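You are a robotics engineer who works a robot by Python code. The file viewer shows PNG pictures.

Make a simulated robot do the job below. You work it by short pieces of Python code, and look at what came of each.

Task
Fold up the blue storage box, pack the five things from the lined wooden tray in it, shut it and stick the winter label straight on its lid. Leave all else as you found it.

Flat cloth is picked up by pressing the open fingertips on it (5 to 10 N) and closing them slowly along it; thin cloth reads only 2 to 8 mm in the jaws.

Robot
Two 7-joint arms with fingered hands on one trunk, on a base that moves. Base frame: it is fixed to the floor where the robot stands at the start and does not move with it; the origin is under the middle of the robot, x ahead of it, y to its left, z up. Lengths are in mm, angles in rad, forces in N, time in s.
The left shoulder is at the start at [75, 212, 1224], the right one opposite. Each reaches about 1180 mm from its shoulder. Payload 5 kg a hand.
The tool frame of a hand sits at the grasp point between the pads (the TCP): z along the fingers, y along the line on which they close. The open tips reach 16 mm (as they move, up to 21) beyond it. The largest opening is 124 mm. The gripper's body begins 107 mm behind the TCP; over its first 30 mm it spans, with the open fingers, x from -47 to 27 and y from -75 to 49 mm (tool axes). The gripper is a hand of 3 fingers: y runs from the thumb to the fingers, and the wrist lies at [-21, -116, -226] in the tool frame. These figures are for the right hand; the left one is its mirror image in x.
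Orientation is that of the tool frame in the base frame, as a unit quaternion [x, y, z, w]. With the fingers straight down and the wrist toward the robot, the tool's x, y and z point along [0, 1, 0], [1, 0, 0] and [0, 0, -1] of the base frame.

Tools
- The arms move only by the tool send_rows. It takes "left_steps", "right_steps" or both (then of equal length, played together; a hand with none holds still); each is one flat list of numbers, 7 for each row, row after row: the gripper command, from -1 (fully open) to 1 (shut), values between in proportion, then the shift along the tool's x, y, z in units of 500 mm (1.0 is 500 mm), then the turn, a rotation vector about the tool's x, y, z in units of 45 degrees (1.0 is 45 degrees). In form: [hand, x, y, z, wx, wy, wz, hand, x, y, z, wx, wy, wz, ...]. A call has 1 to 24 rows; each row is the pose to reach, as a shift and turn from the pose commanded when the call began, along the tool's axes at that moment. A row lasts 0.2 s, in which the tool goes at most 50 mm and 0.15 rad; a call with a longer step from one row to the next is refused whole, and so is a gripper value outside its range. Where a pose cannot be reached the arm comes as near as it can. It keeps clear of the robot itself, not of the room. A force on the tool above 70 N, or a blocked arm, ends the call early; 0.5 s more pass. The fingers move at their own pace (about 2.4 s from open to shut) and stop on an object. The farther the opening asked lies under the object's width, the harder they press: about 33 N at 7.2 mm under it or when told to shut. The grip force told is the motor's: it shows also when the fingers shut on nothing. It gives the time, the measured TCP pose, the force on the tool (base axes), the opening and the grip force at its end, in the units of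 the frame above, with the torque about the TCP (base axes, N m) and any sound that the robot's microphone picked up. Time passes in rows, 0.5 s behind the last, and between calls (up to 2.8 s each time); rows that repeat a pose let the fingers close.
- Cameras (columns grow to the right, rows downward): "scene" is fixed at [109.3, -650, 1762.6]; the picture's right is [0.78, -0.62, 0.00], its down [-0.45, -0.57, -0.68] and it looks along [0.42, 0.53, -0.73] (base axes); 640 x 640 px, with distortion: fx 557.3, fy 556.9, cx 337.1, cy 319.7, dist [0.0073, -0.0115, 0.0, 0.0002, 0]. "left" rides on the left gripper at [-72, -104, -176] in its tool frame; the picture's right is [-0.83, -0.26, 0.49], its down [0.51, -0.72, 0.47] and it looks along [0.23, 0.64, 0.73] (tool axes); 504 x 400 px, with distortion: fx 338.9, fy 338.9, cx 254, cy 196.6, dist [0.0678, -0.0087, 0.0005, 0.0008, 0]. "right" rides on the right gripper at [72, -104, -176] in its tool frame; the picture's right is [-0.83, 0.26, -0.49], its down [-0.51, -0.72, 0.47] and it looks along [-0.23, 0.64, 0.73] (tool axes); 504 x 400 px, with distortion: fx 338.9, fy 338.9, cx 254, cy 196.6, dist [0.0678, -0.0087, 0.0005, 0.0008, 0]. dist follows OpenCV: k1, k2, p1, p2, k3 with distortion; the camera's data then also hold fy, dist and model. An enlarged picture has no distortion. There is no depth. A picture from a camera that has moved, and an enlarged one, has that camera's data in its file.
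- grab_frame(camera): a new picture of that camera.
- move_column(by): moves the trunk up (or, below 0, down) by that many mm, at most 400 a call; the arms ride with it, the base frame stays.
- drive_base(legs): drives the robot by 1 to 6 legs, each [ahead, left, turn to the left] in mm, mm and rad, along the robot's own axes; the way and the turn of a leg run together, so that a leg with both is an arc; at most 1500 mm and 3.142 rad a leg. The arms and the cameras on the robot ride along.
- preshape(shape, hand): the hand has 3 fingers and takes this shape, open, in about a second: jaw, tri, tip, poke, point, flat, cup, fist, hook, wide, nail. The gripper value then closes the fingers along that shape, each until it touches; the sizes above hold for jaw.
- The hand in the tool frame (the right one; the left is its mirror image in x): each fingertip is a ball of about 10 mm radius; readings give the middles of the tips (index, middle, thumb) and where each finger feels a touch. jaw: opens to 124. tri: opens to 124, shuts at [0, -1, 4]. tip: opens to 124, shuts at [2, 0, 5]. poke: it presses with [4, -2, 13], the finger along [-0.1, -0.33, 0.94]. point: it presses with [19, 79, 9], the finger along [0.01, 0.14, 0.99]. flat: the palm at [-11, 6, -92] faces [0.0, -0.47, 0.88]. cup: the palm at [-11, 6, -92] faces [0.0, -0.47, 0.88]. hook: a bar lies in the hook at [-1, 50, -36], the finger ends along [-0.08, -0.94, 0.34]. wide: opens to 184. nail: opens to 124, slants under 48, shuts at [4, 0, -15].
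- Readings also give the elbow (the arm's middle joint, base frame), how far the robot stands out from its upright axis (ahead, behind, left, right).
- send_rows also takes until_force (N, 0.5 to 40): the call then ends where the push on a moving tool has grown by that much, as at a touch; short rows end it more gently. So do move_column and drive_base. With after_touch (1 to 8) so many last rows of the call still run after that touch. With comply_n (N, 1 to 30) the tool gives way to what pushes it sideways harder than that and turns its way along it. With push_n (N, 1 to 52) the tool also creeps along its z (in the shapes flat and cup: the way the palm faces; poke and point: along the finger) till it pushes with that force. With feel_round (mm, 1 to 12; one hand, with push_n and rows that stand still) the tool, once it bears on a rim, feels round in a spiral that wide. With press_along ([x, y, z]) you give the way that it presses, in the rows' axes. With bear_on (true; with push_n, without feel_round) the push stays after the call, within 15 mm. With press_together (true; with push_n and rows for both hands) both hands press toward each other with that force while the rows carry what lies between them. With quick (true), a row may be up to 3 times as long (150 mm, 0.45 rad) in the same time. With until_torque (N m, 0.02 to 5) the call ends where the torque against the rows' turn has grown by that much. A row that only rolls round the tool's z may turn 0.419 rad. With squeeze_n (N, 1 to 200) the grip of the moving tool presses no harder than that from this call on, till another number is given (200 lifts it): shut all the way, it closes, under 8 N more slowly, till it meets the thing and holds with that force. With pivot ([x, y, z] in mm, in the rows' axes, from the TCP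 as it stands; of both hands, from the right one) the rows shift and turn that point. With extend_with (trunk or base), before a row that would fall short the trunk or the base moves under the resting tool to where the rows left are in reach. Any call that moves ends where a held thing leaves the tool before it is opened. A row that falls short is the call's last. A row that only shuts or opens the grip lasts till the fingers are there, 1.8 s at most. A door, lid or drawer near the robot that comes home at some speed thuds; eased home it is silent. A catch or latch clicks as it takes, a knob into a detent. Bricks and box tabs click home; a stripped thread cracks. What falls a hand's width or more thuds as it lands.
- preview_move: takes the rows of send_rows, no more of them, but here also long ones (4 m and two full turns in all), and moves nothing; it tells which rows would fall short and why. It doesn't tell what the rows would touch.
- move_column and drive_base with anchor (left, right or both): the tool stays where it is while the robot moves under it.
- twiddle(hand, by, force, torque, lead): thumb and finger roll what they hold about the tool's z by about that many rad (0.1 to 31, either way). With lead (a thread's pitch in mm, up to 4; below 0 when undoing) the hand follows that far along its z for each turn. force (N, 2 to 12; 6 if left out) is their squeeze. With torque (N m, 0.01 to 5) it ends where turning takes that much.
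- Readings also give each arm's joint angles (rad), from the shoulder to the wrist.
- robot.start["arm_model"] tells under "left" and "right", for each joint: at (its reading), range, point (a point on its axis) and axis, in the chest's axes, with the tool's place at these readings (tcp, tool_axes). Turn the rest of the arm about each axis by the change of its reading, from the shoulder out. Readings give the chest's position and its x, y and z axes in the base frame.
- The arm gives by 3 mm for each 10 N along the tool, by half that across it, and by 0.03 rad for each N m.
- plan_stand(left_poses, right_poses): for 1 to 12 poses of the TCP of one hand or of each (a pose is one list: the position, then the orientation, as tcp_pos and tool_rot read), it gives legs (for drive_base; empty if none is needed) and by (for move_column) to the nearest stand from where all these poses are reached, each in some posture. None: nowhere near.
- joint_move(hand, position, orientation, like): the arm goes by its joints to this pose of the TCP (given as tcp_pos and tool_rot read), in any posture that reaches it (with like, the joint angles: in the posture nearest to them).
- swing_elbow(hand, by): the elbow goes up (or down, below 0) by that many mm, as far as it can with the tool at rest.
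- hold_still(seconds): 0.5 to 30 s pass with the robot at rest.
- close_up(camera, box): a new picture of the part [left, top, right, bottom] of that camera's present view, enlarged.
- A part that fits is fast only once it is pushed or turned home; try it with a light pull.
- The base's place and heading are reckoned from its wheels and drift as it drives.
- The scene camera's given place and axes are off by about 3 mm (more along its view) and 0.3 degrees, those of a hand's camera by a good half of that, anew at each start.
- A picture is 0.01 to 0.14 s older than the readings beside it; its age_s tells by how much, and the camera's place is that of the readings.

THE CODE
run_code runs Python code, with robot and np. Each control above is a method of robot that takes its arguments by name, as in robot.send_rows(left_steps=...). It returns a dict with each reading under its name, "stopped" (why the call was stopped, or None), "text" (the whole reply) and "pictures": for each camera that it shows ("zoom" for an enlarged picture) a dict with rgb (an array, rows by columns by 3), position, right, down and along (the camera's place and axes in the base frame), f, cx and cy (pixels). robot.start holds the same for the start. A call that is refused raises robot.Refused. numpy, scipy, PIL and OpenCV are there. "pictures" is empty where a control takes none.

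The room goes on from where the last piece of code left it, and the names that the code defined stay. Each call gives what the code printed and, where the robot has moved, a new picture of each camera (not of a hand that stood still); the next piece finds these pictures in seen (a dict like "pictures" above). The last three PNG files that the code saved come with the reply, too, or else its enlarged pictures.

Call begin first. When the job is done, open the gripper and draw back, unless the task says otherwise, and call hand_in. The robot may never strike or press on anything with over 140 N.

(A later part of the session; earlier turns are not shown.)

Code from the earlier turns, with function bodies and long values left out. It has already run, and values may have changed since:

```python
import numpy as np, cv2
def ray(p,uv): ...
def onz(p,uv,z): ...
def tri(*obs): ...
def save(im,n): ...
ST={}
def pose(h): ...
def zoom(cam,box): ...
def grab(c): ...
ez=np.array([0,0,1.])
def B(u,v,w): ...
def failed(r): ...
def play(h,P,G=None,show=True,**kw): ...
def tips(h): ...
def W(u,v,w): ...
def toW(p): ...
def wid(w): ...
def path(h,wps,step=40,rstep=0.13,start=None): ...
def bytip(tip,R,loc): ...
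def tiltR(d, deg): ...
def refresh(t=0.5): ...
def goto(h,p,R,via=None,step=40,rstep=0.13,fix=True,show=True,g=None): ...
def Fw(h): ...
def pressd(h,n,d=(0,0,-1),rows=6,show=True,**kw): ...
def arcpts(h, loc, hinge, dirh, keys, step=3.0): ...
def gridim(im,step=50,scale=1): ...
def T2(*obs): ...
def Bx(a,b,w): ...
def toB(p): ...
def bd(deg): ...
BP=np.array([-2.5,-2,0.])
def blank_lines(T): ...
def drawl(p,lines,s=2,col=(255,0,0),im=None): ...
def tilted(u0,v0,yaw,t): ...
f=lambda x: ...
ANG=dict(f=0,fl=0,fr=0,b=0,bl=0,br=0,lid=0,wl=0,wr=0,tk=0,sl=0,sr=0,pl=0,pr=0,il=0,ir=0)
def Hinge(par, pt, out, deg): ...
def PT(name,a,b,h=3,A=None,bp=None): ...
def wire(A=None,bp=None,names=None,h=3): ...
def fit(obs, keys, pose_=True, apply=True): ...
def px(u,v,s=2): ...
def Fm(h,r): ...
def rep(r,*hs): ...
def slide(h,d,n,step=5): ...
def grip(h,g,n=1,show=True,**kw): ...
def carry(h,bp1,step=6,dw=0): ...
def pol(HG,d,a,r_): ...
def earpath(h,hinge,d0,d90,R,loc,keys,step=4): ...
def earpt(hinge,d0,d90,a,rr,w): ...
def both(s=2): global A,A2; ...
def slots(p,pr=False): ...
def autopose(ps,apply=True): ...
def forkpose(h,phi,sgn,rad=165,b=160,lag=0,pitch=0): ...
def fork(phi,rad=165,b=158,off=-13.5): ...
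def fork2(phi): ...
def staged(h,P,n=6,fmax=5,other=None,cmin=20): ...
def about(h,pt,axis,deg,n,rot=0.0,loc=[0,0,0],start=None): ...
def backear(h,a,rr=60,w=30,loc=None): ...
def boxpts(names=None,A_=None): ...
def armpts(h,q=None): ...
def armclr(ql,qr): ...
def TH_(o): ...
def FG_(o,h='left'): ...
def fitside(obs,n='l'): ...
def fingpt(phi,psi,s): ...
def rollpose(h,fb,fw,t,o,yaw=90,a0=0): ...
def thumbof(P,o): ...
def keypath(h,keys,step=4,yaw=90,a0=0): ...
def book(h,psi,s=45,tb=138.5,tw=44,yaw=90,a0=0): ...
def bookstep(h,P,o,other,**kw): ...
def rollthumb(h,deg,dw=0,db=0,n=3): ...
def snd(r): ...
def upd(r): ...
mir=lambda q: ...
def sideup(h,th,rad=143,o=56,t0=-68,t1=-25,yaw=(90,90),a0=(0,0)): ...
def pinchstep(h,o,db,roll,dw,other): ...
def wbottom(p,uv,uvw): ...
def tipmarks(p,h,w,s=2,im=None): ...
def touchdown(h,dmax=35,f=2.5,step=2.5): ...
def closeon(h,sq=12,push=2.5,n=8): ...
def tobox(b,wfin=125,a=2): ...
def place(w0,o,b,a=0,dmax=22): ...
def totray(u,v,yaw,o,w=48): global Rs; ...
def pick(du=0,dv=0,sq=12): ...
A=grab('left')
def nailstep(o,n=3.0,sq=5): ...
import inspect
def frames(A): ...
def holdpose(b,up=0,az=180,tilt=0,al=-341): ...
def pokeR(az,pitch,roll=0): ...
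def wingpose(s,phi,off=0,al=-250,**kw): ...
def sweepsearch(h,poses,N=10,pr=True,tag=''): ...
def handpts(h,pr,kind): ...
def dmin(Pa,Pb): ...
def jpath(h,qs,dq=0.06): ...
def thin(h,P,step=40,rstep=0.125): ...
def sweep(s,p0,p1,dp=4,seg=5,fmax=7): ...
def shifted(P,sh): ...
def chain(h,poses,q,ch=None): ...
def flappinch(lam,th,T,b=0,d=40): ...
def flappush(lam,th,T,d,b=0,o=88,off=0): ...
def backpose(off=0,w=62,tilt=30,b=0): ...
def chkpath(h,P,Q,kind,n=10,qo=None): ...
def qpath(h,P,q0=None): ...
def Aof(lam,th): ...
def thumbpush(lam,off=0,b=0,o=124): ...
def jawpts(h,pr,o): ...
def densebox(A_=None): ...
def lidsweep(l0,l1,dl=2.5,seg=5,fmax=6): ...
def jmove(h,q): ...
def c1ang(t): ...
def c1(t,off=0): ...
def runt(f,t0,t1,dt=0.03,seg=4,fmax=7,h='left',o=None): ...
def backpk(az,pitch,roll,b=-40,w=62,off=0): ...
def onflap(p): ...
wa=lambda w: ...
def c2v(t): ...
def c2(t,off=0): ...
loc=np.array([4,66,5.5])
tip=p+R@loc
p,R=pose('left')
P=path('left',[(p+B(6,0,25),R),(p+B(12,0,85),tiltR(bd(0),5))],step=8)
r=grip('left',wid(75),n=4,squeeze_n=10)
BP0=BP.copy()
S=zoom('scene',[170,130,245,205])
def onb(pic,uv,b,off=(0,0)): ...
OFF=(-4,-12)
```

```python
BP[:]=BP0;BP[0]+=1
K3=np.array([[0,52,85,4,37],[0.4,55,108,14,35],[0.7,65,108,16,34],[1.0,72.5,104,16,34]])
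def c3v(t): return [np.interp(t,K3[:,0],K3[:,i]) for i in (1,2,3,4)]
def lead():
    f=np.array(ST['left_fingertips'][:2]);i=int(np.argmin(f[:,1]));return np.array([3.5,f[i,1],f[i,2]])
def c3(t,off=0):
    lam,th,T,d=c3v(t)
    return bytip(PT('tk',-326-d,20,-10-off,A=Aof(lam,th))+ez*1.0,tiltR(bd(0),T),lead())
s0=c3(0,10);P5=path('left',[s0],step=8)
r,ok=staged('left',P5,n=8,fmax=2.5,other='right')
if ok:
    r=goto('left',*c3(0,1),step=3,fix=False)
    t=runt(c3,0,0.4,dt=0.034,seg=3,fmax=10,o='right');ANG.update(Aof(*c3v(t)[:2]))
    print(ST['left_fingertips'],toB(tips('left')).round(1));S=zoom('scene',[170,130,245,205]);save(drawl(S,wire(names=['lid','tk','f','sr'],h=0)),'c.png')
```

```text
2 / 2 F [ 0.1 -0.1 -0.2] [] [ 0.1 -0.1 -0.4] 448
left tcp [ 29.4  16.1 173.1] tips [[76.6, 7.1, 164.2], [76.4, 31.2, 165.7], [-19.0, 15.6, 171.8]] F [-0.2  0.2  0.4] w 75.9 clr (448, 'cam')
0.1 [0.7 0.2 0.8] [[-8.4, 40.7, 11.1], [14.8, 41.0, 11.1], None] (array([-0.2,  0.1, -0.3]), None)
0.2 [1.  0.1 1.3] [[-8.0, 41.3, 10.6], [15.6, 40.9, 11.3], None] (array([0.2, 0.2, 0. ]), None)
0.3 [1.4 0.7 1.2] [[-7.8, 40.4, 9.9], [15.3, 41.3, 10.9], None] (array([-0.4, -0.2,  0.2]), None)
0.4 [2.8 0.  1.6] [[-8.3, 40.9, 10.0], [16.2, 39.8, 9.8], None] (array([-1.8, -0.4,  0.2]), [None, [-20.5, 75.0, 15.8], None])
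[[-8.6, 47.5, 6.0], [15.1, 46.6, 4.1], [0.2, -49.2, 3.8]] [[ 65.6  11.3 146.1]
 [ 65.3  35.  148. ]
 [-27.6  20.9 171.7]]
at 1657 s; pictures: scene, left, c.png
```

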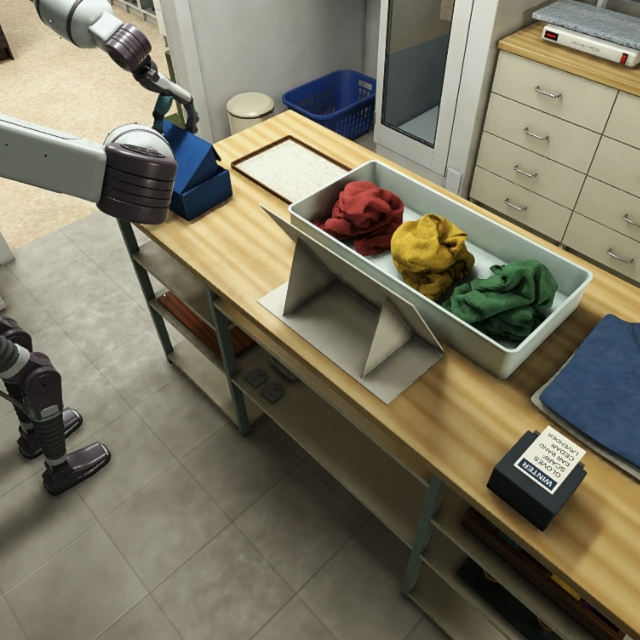

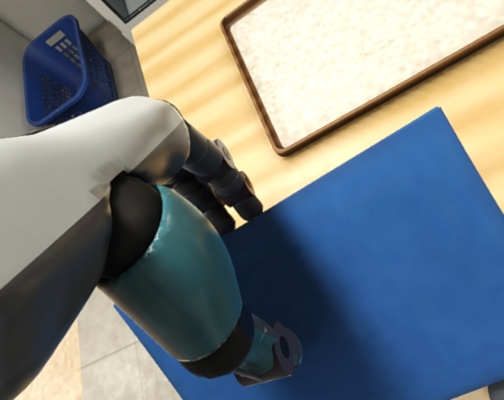

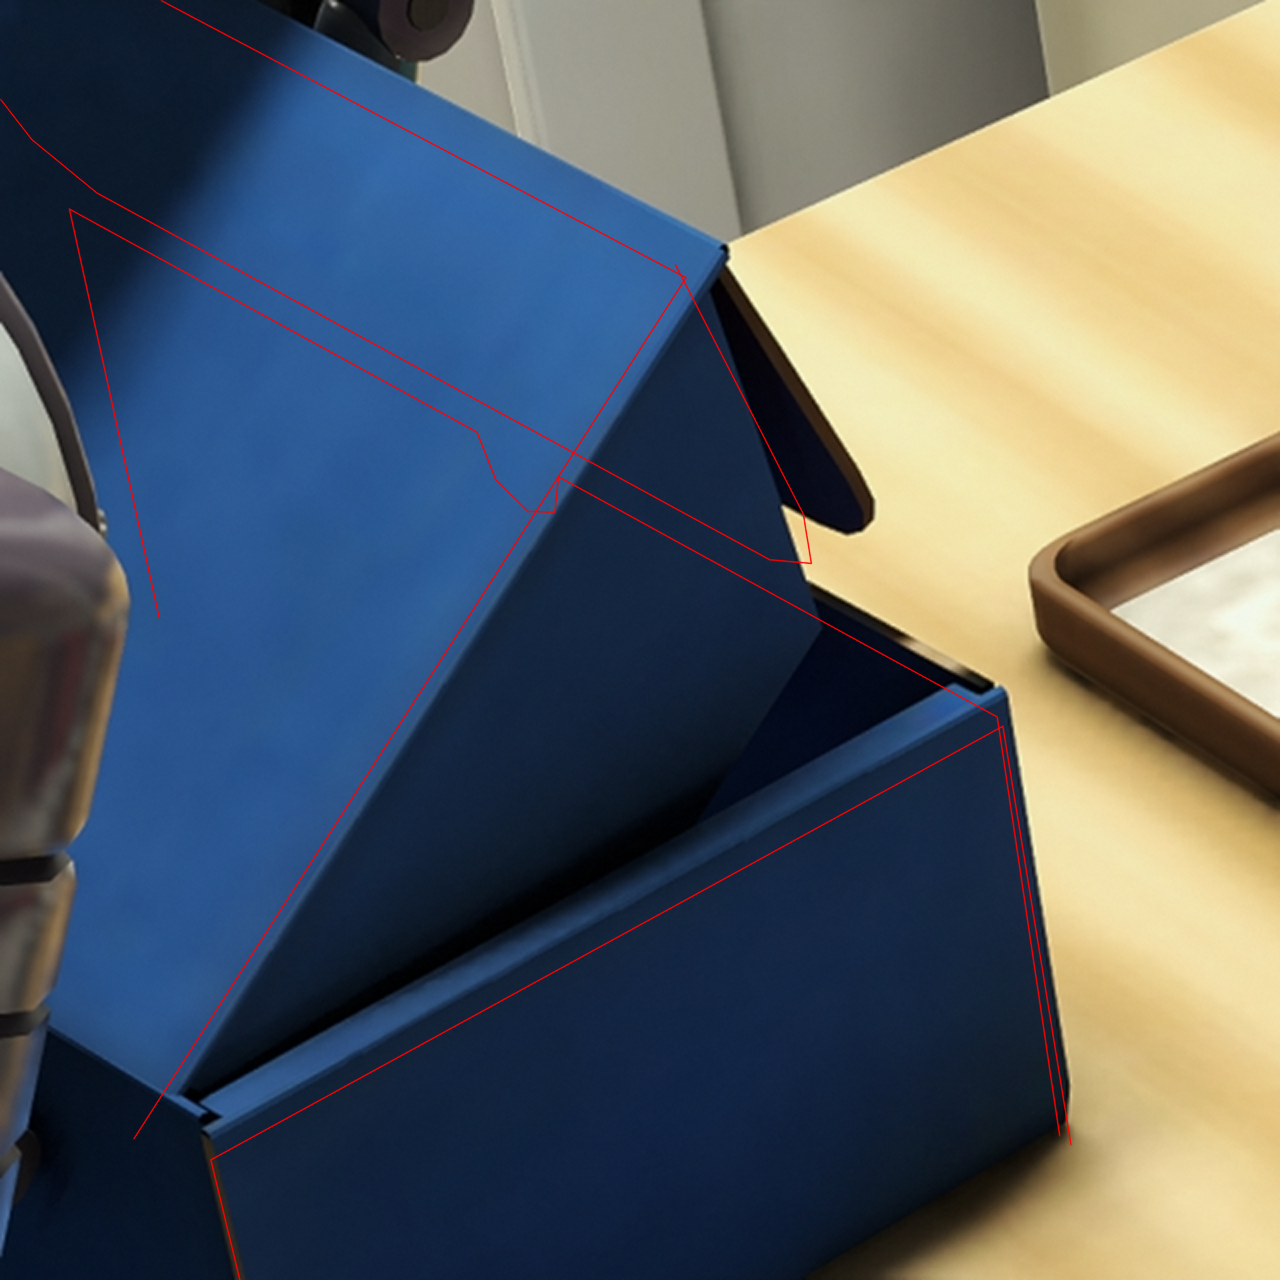

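```python
K3=np.array([[0,52,85,4,37],[0.4,55,108,14,35],[0.5,56,115,16,35],[0.7,62,115,16,34],[1.0,72.5,110,16,34]])
t=runt(c3,0.4,0.68,dt=0.025,seg=4,fmax=10,o='right');ANG.update(Aof(*c3v(t)[:2]))
print(ST['left_fingertips'],toB(tips('left')).round(1));S=zoom('scene',[170,130,245,205]);save(drawl(S,wire(names=['lid','tk','f','sr'],h=0)),'c.png')
```

```text
0.49 [2.9 0.2 1.3] [[-8.9, 40.0, 9.0], [16.0, 40.5, 9.4], None] (array([-2.7, -0.1,  0.7]), [None, [-21.9, 75.2, 15.7], [-8.0, -82.1, 10.5]])
0.59 [2.7 0.6 1. ] [[-9.0, 38.6, 8.8], [15.8, 38.8, 8.8], None] (array([-2.7, -0.3, -0.8]), [None, [-21.2, 73.5, 15.3], [-7.2, -74.6, 12.3]])
0.68 [3.1 0.8 1.3] [[-9.2, 40.5, 7.7], [15.9, 40.2, 8.2], None] (array([-3.2,  0. , -0.7]), [None, [-21.0, 75.0, 14.8], [-6.7, -74.8, 12.0]])
[[-8.1, 47.0, 4.8], [15.6, 47.0, 3.9], [0.2, -49.2, 3.8]] [[ 69.2   7.9 127.6]
 [ 69.6  31.6 128.5]
 [-22.9  16.5 155.2]]
at 1664 s; pictures: scene, right, left, c.png
```

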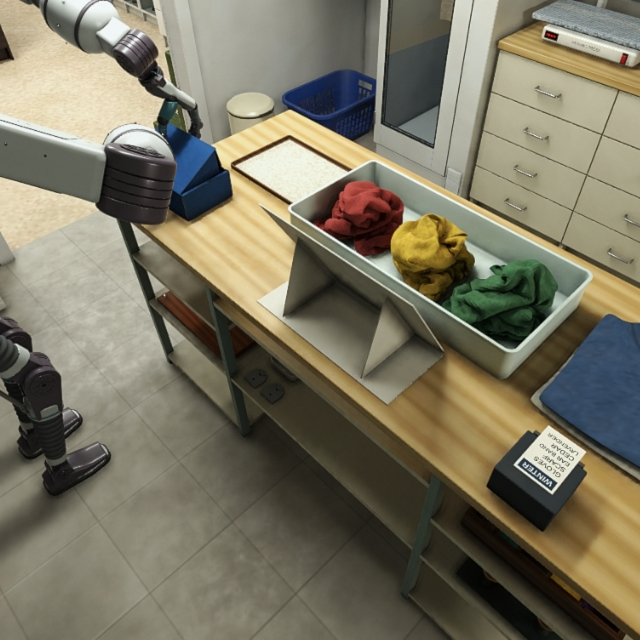

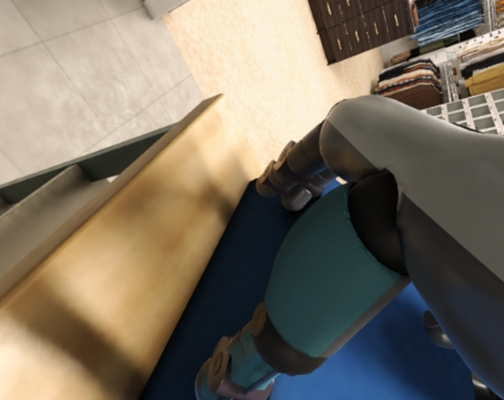

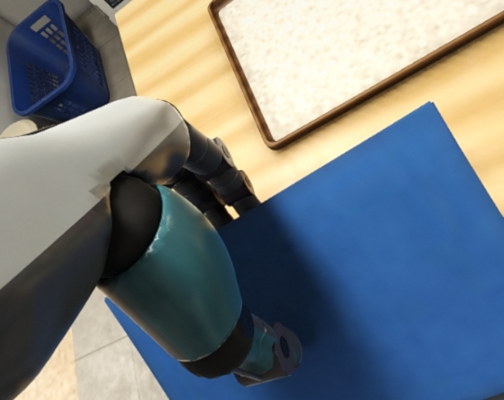

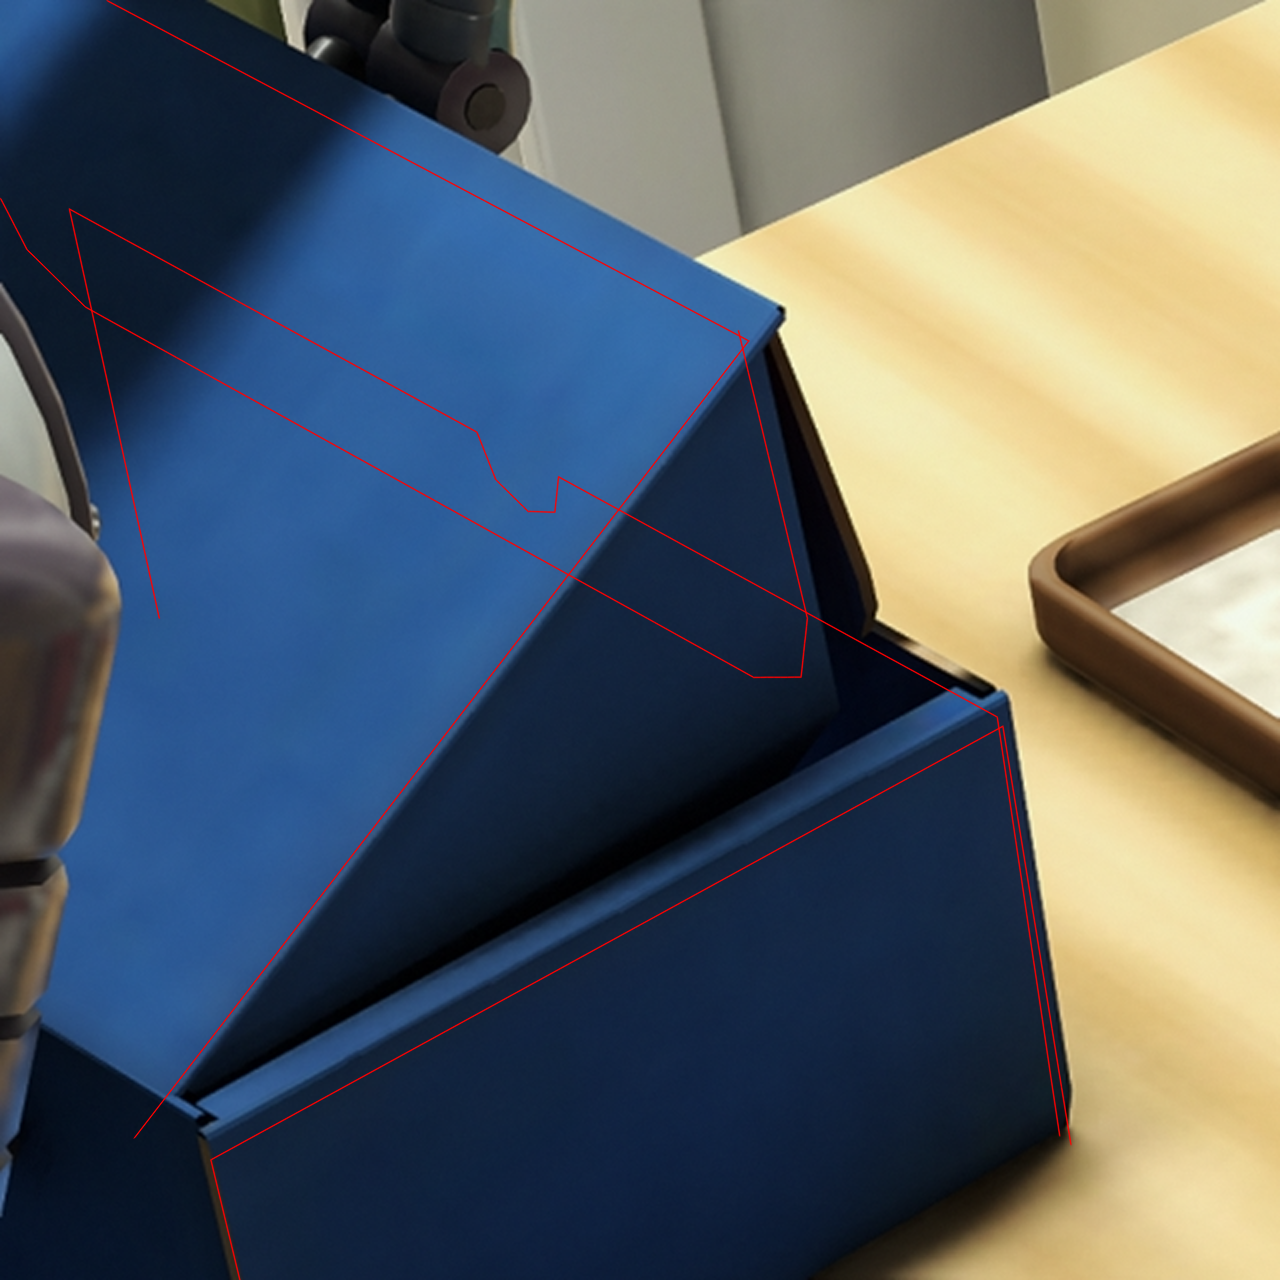

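```python
for k in ('along','right','down','position'): S[k]=np.array(S[k],float)
for n,uv,b in (('crease',(783,313),-115.5),('flap edge',(877,605),-109),('frontwall top',(995,688),-124)): print(n,onb(S,uv,b,OFF))
K3[3,2]=116.5;K3[4,2]=112
t=runt(c3,0.68,1.0,dt=0.027,seg=3,fmax=8,o='right');ANG.update(Aof(*c3v(t)[:2]))
print(ST['left_fingertips'],toB(tips('left')).round(1));S=zoom('scene',[170,130,245,205]);save(drawl(S,wire(names=['lid','tk','f','sr'],h=0)),'c.png')
```

```text
crease [  62.8 -115.5  162. ]
flap edge [  75.9 -109.   100.2]
frontwall top [  85.9 -124.    85.9]
0.76 [3.6 0.6 1.6] [[-8.4, 40.4, 7.9], [16.2, 40.1, 7.9], None] (array([-3.5, -0.4,  0.1]), [None, [-20.4, 74.8, 15.8], [-7.3, -74.9, 12.0]])
0.84 [ 2.1 -0.2  1.2] [[-9.1, 39.2, 7.7], [15.8, 38.8, 8.0], None] (array([-3.1, -0.2, -0.5]), [None, [-21.7, 74.4, 14.9], [-7.7, -74.5, 11.9]])
0.92 [2.4 0.4 0.8] [[-8.6, 39.5, 8.6], [15.9, 39.5, 7.1], None] (array([-2.6, -0. ,  0.2]), [None, [-21.2, 74.9, 14.9], [-6.9, -74.3, 11.6]])
1.0 [1.9 0.8 1.2] [[-9.8, 39.0, 7.8], [16.0, 39.1, 7.2], None] (array([-3. ,  0.2,  0.5]), [None, [-20.4, 74.5, 16.4], [-7.2, -74.8, 11.5]])
[[-9.2, 47.3, 4.8], [15.9, 46.7, 4.8], [0.2, -49.2, 3.8]] [[ 75.8   5.   98.9]
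 [ 75.3  30.1  99.1]
 [-16.6  14.7 126.7]]
at 1672 s; pictures: scene, left, c.png
```

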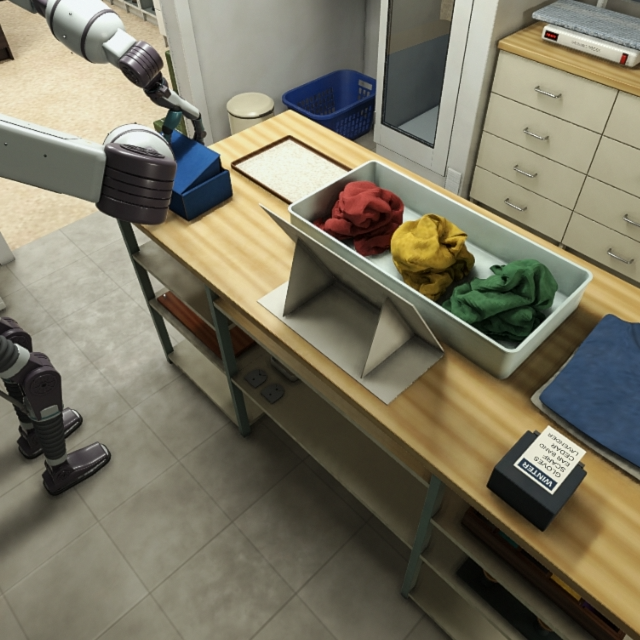

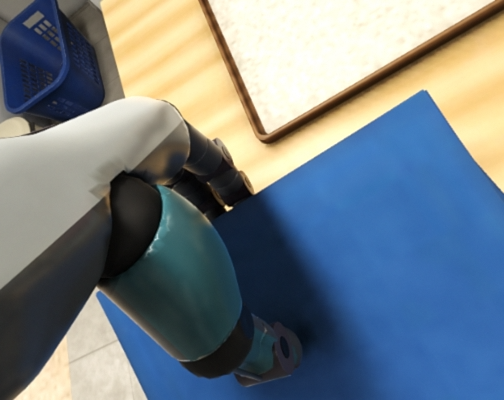

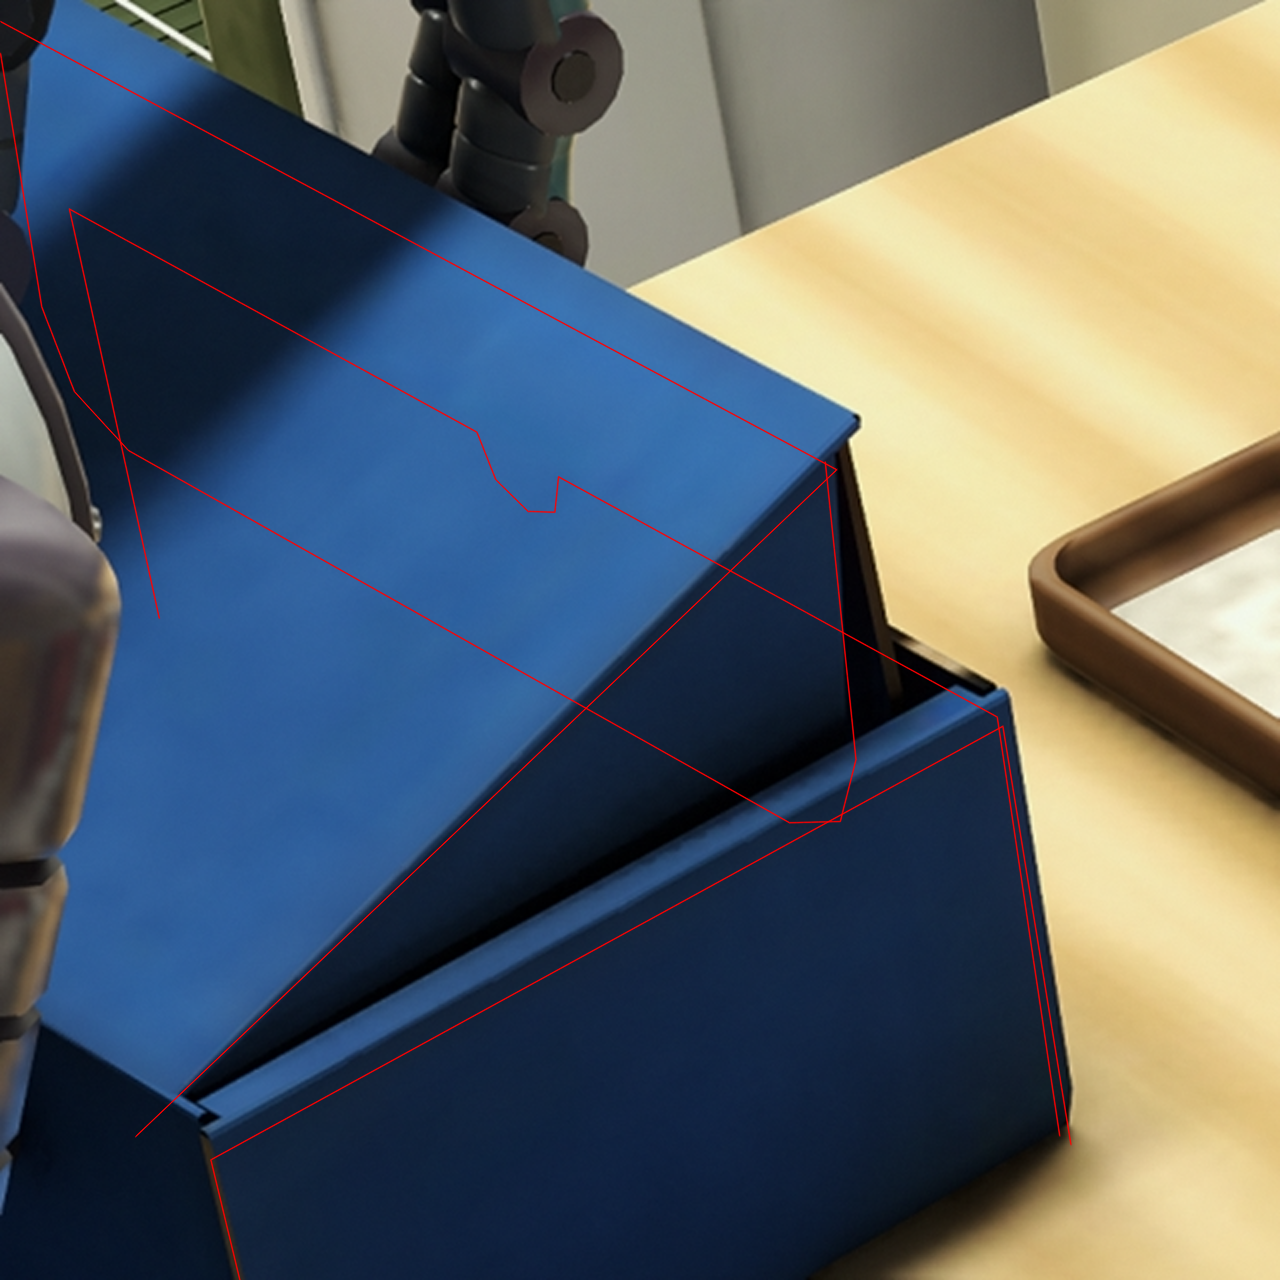

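```python
ft=np.array(ST['left_fingertips']);thl=ft[2];fl=(ft[0]+ft[1])/2;sep=np.linalg.norm((fl-thl)[1:]);ang0=np.degrees(np.arctan2(fl[2]-thl[2],fl[1]-thl[1]))
bT=toB(tips('left'))[2][1]
def thp(lam,wf,rho=80):
    l=np.radians(lam);a=-86.5+rho*np.sin(l)-11.5*np.cos(l);w=85+rho*np.cos(l)+11.5*np.sin(l)
    T=np.degrees(np.arcsin((w-wf)/sep))-ang0
    return bytip(Bx(a,bT,w),tiltR(bd(0),T),thl)
for seg in ([(69,99,78.3),(70.5,99,78.6),(72,99.5,79),(73.5,100,79.5)],[(75,100.5,80),(76.5,101,80),(78,101.5,80),(79.5,102,80.5)],[(81,102.5,81),(82.5,103,81),(84,103.5,81.5),(85.5,104,82)]):
    P=[thp(*x) for x in seg];r=play('left',P+[P[-1]]*2,show=False);F=Fm('left',r)
    print(seg[-1],F.round(1),r.get('left_touch'),toB(tips('left')).round(1).tolist(),Fm('right',r).round(1))
    if failed(r) or np.linalg.norm(F)>12: break
ANG.update(Aof(seg[-1][0],93));S=zoom('scene',[170,130,245,205]);save(drawl(S,wire(names=['lid','tk','f','sr'],h=0)),'c.png')
```

```text
(73.5, 100, 79.5) [-0.8 -0.2  2.8] [[-9.7, 36.7, 7.3], [14.6, 36.7, 7.3], [-0.3, -43.9, 11.6]] [[78.8, 6.6, 99.1], [78.5, 30.3, 97.8], [-12.9, 15.2, 117.7]] [-0.6  0.2  0. ]
(79.5, 102, 80.5) [-1.3  0.5  2.3] [None, None, [-0.9, -50.6, 15.1]] [[86.7, 5.6, 102.2], [88.3, 27.6, 101.8], [-8.3, 13.1, 110.5]] [ 0.1 -0.1 -0. ]
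(85.5, 104, 82) [-0.4 -0.3  2.3] [None, None, [-4.9, -54.2, 15.4]] [[87.8, 9.3, 104.5], [89.2, 31.3, 104.1], [-5.5, 15.8, 103.0]] [-0.1  0.2  0.2]
at 1679 s; pictures: scene, right, left, c.png
```

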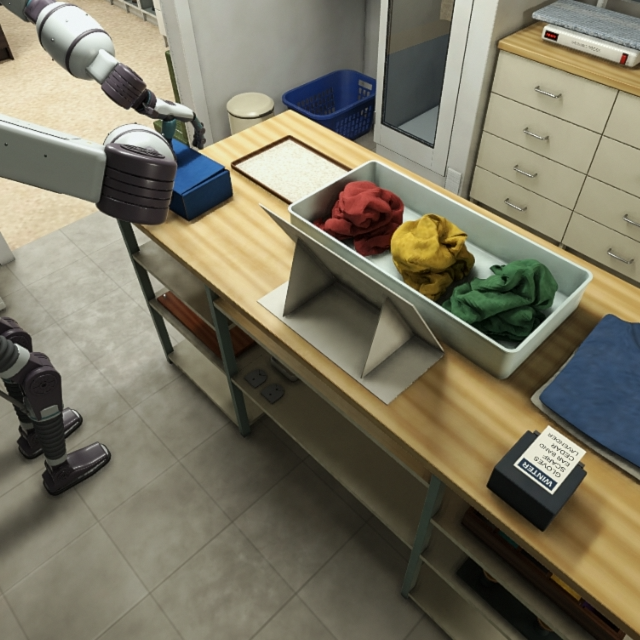

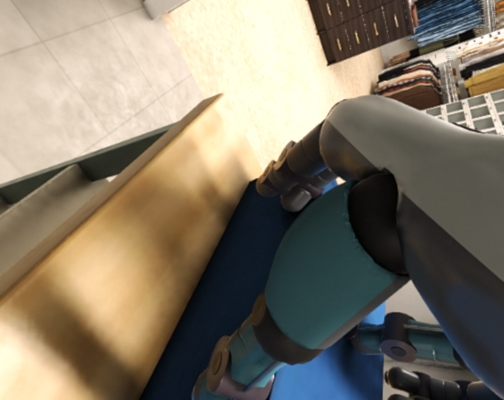

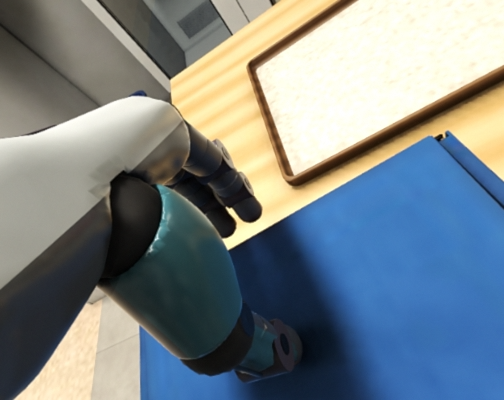

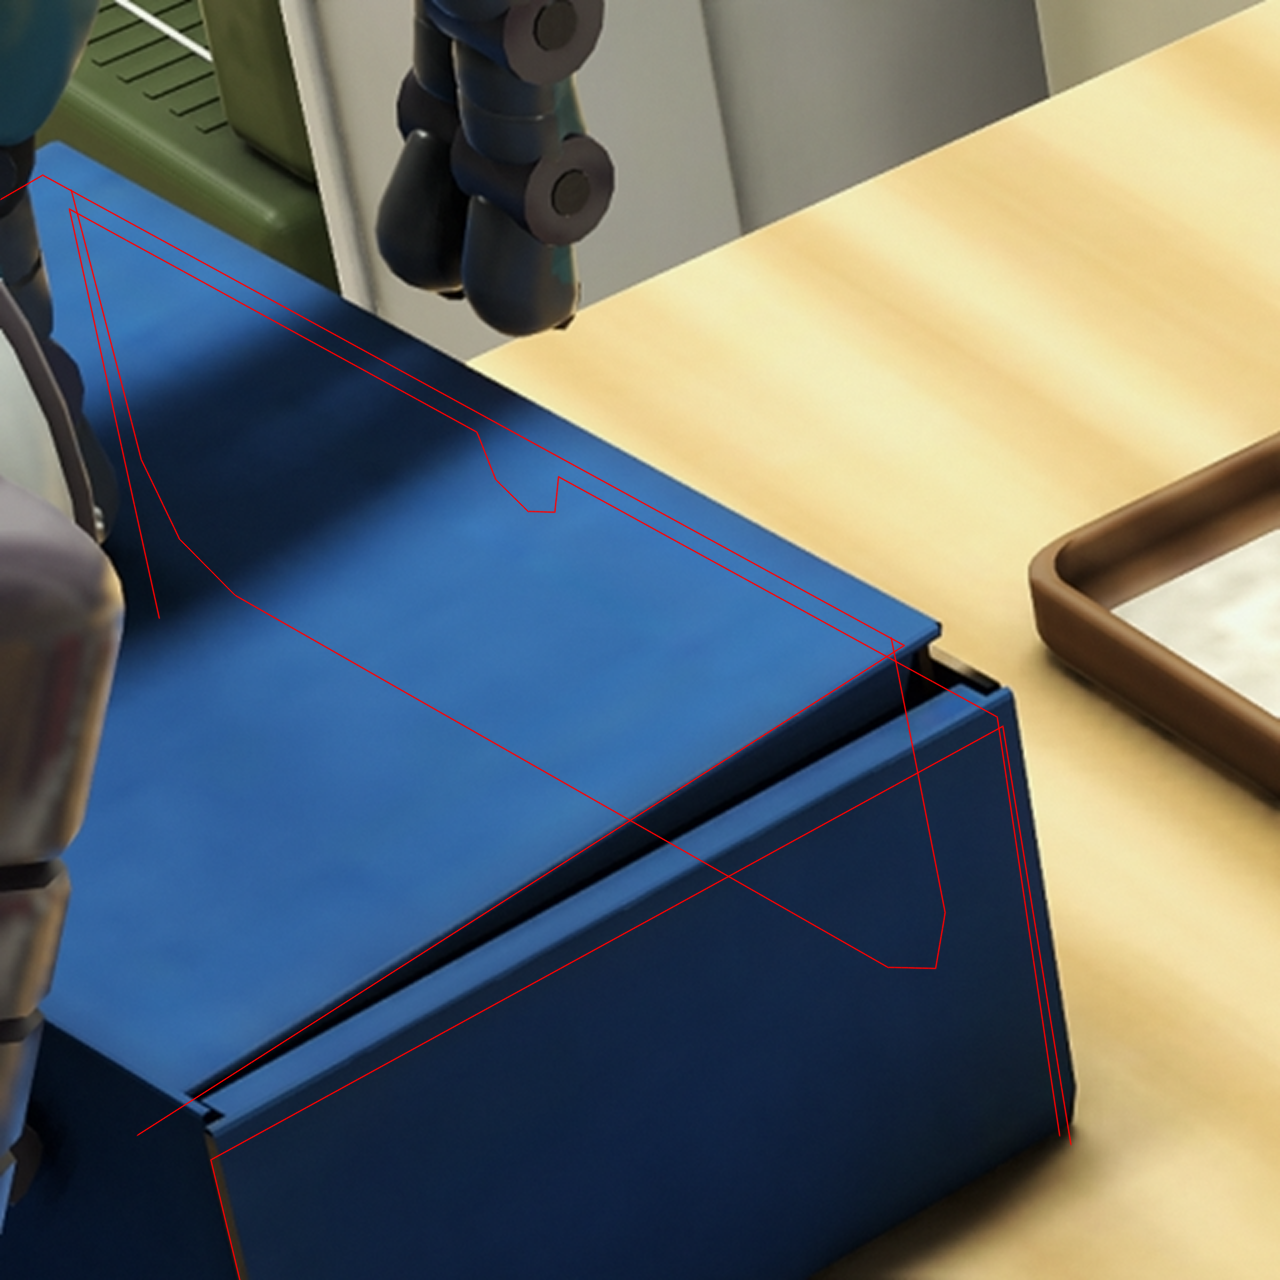

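```python
for lam in (87,88.5,90,91.5,93,94.5):
    P=[thp(lam,107,83)]*3;r=play('left',P,show=False);F=Fm('left',r)
    print(lam,F.round(1),r.get('left_touch'),toB(tips('left'))[2].round(1))
    if failed(r) or np.linalg.norm(F)>6: break
S=zoom('scene',[170,130,245,205])
```

```text
87 [-0.1  0.1  1.6] [None, None, [-4.2, -55.4, 14.7]] [-2.5 14.4 99.6]
88.5 [-0.4  0.1  1.5] [None, None, [-5.3, -55.3, 16.0]] [ -2.6  16.4 100.3]
90 [-0.1 -0.1  1.7] [None, None, [-5.4, -53.8, 14.7]] [-2.2 12.9 96.6]
91.5 [ 0.4 -0.6  3. ] [None, None, [-6.1, -54.2, 15.9]] [-1.6 15.1 96. ]
93 [ 0.4 -0.3 10.5] [None, None, [-4.8, -53.9, 16.0]] [-2.7 11.7 96.8]
at 1683 s; pictures: scene, left, 1565_zoom.png
```

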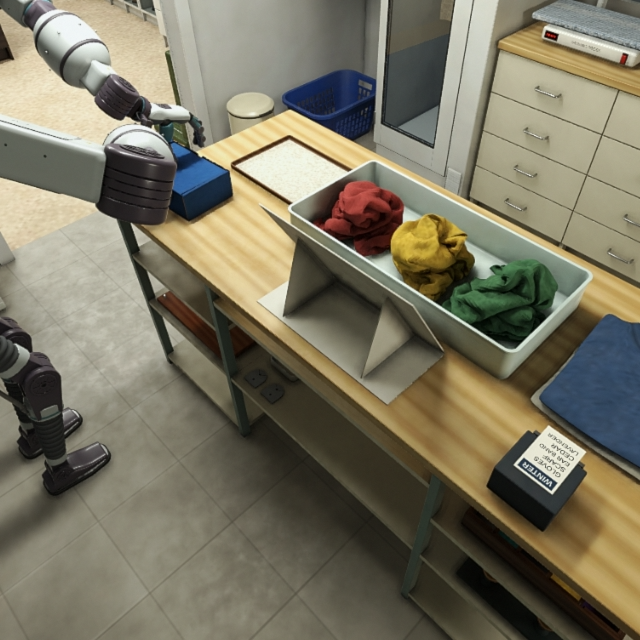

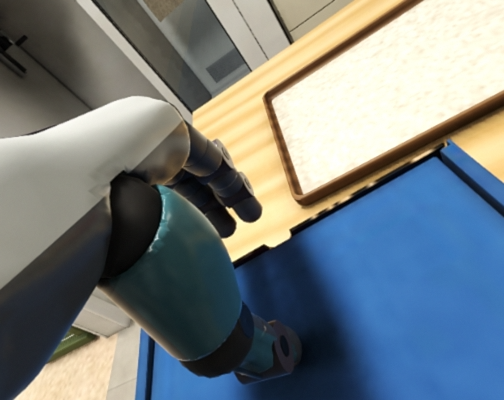

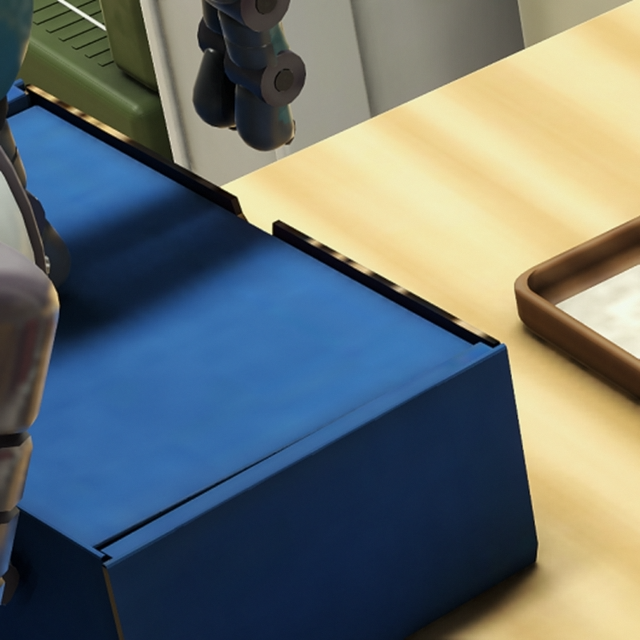

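```python
p,R=pose('left');P=path('left',[(p+ez*25,R)],step=2.5)+path('left',[(p+ez*110,tiltR(bd(0),8))],step=15,start=(p+ez*25,R))
r=play('left',P+[P[-1]]*2,show=False);rep(r,'left')
S=zoom('scene',[170,130,245,205]);save(S['rgb'],'a.png')
r=upd(robot.hold_still(seconds=10))
S=zoom('scene',[170,130,245,205]);save(S['rgb'],'b.png')
```

```text
left tcp [ 41.9  12.9 212.1] tips [[87.2, 5.1, 201.1], [88.4, 27.4, 200.8], [-6.4, 13.6, 214.1]] F [-0.2 -0.3 -0.1] w 74.7 clr (456, 'cam')
at 1696 s; pictures: scene, left, a.png, b.png
```

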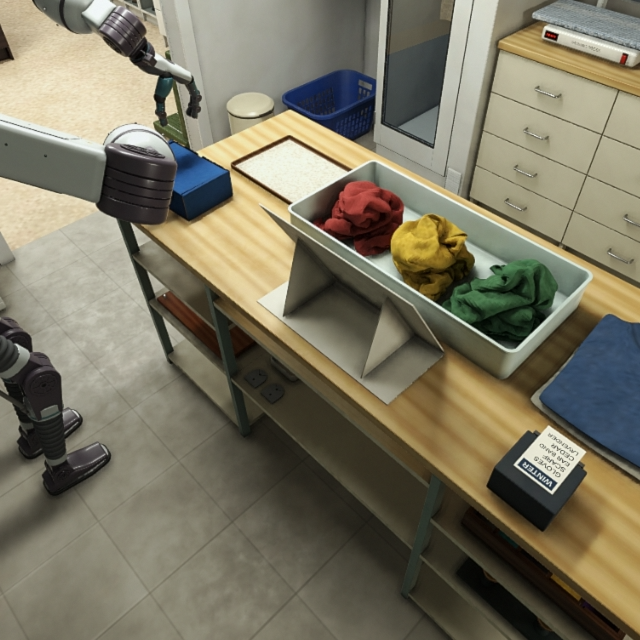

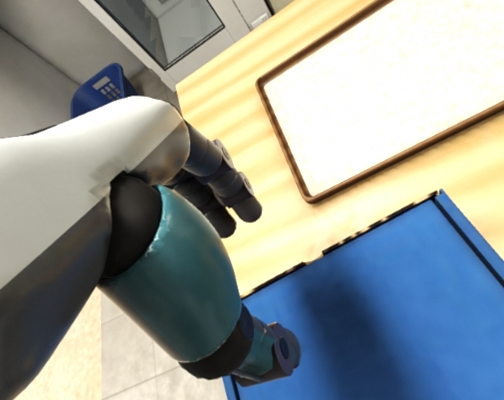

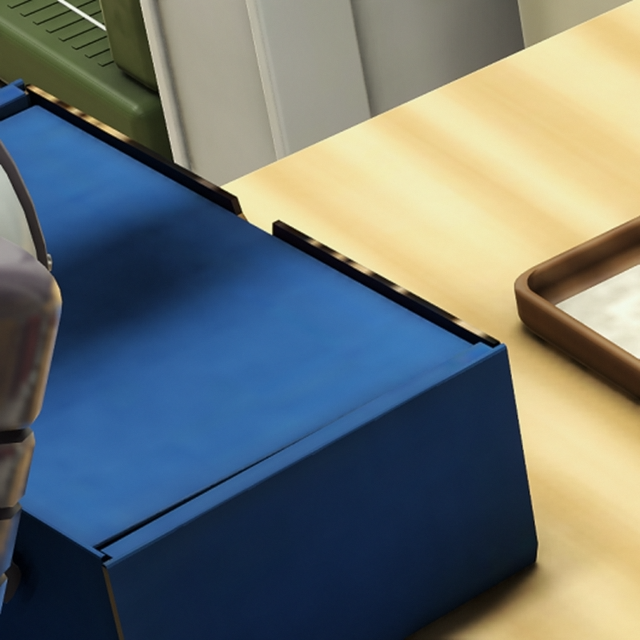

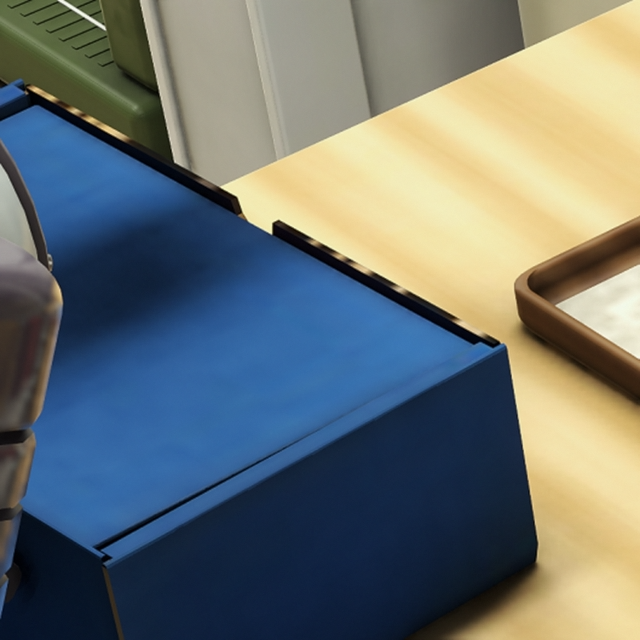

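```python
ANG['b']=90;ANG.update(Aof(92,88));BOXP=boxpts()
p,R=pose('right');P=path('right',[(p-bd(0)*40+ez*10,R),(p-bd(0)*70+ez*80-bd(90)*40,R),(p-bd(0)*50+ez*220-bd(90)*160,R)],step=20);Q=qpath('right',P);chkpath('right',P,Q,'jaw')
r,ok=staged('right',P,n=10,fmax=3)
S=zoom('scene',[480,410,600,540]);save(S['rgb'],'a.png')
S2=zoom('scene',[525,415,595,485]);save(S2['rgb'],'b.png')
```

```text
maxerr 0.0 [ 1.74  1.41 -1.7   2.3   1.73 -0.67 -1.16]
right hand-box 14.8 hand-card 288.9 low 46.0 arm-card (169, 'fore2') arm-box (84, 'hand') arms (134, 'cam', 'hand') tcp [[-120.0, 3.0, 68.0], [-153.0, -5.0, 89.0], [-171.0, -29.0, 131.0], [-171.0, -73.0, 187.0], [-165.0, -109.0, 229.0], [-157.0, -157.0, 285.0]]
10 / 18 F [-0.2 -0.3  0.1] []  225
18 / 18 F [-0.5  0.3  0.6] []  256
at 1701 s; pictures: scene, right, a.png, b.png
```

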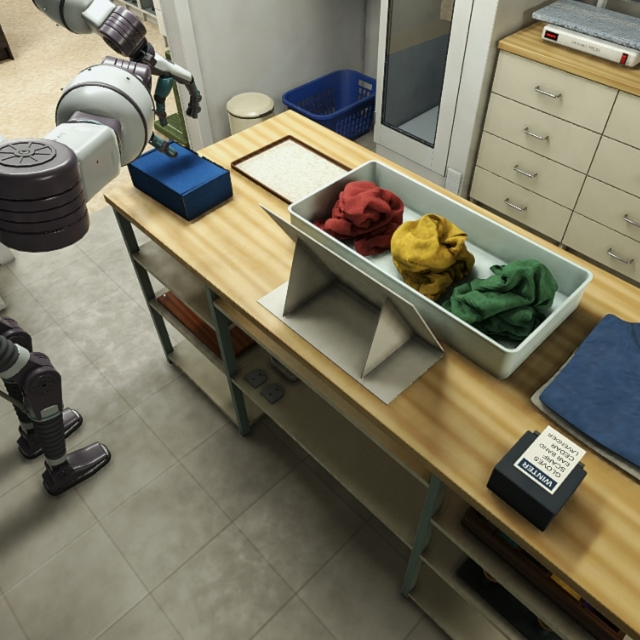

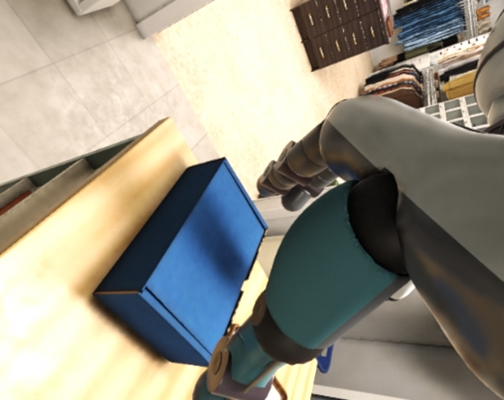

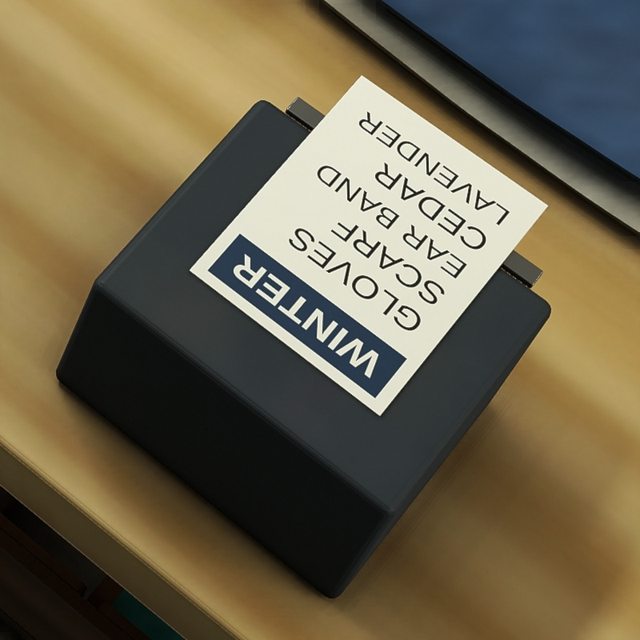

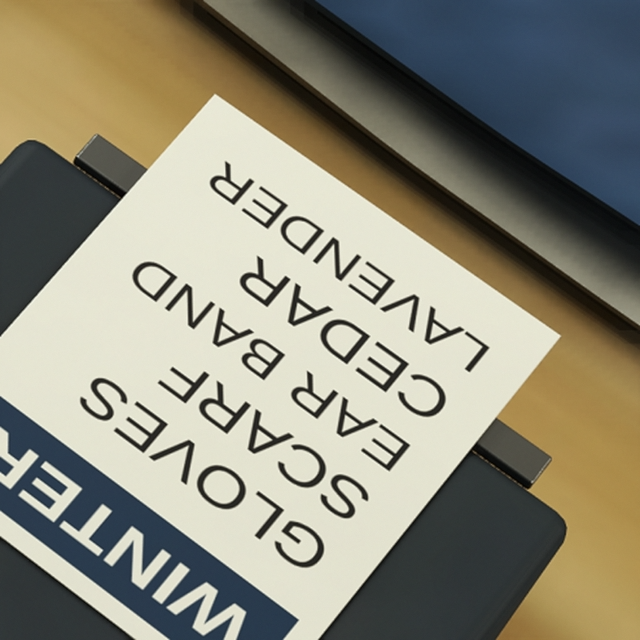

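```python
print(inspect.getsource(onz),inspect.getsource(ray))
b1=onz(S,(57,381),800);b2=onz(S,(333,598),800);print(toW(b1),toW(b2))
for z in (860,870,880,890,900):
    print(z,[toW(onz(S,uv,z))[:2].round().tolist() for uv in[(96,286),(396,514),(551,308),(261,100)]])
```

```text
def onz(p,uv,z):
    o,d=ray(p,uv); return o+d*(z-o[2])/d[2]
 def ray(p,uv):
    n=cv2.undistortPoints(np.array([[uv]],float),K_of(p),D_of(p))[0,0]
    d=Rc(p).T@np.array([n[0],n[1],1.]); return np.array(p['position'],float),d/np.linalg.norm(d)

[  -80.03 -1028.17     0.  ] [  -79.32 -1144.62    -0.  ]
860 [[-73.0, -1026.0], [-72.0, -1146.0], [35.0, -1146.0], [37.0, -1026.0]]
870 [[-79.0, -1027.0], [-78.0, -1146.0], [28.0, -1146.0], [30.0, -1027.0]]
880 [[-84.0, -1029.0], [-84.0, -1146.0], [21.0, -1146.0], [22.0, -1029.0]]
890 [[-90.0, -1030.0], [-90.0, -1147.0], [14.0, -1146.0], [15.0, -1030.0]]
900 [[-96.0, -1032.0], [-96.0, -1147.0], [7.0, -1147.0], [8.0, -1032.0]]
at 1701 s; pictures: none, as the robot has not moved
```

```python
LC=[toW(onz(S,uv,873.5)) for uv in[(190,270),(381,416),(547,206),(361,75)]];print(np.round(LC,1));print([round(float(np.linalg.norm(LC[i]-LC[(i+1)%4])),1) for i in range(4)])
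print('peel bar',[toW(onz(S,uv,872)).round() for uv in[(298,97),(543,272)]])
S0=grab('scene')
print('shirts',[toW(onz(S0,uv,z)).round() for uv,z in[((531,398),803),((542,402),830),((640,470),805),((608,315),835)]])
print('table right/front',[toW(onz(S0,uv,800)).round() for uv in[(430,462),(620,630)]])
print(W(-10,-1086,73),ST['robot x, y, heading'],toW(np.array([0,0,800.])))
z=zoom('scene',[440,300,640,640])
```

```text
[[  -51.6 -1047.9    73.5]
 [  -52.5 -1124.7    73.5]
 [   61.9 -1125.1    73.5]
 [   63.1 -1048.5    73.5]]
[76.8, 114.4, 76.6, 114.8]
peel bar [array([   39., -1037.,    72.]), array([   38., -1137.,    72.])]
shirts [array([ 149., -979.,    3.]), array([  135., -1005.,    30.]), array([  150., -1212.,     5.]), array([ 449., -985.,   35.])]
table right/front [array([-113., -922.,    0.]), array([ -131., -1312.,     0.])]
[ 694.68 -498.97  873.  ] [-32.5, 727.0, 0.112] [-642.84 -510.61    0.  ]
at 1701 s; pictures: 1578_zoom.png
```

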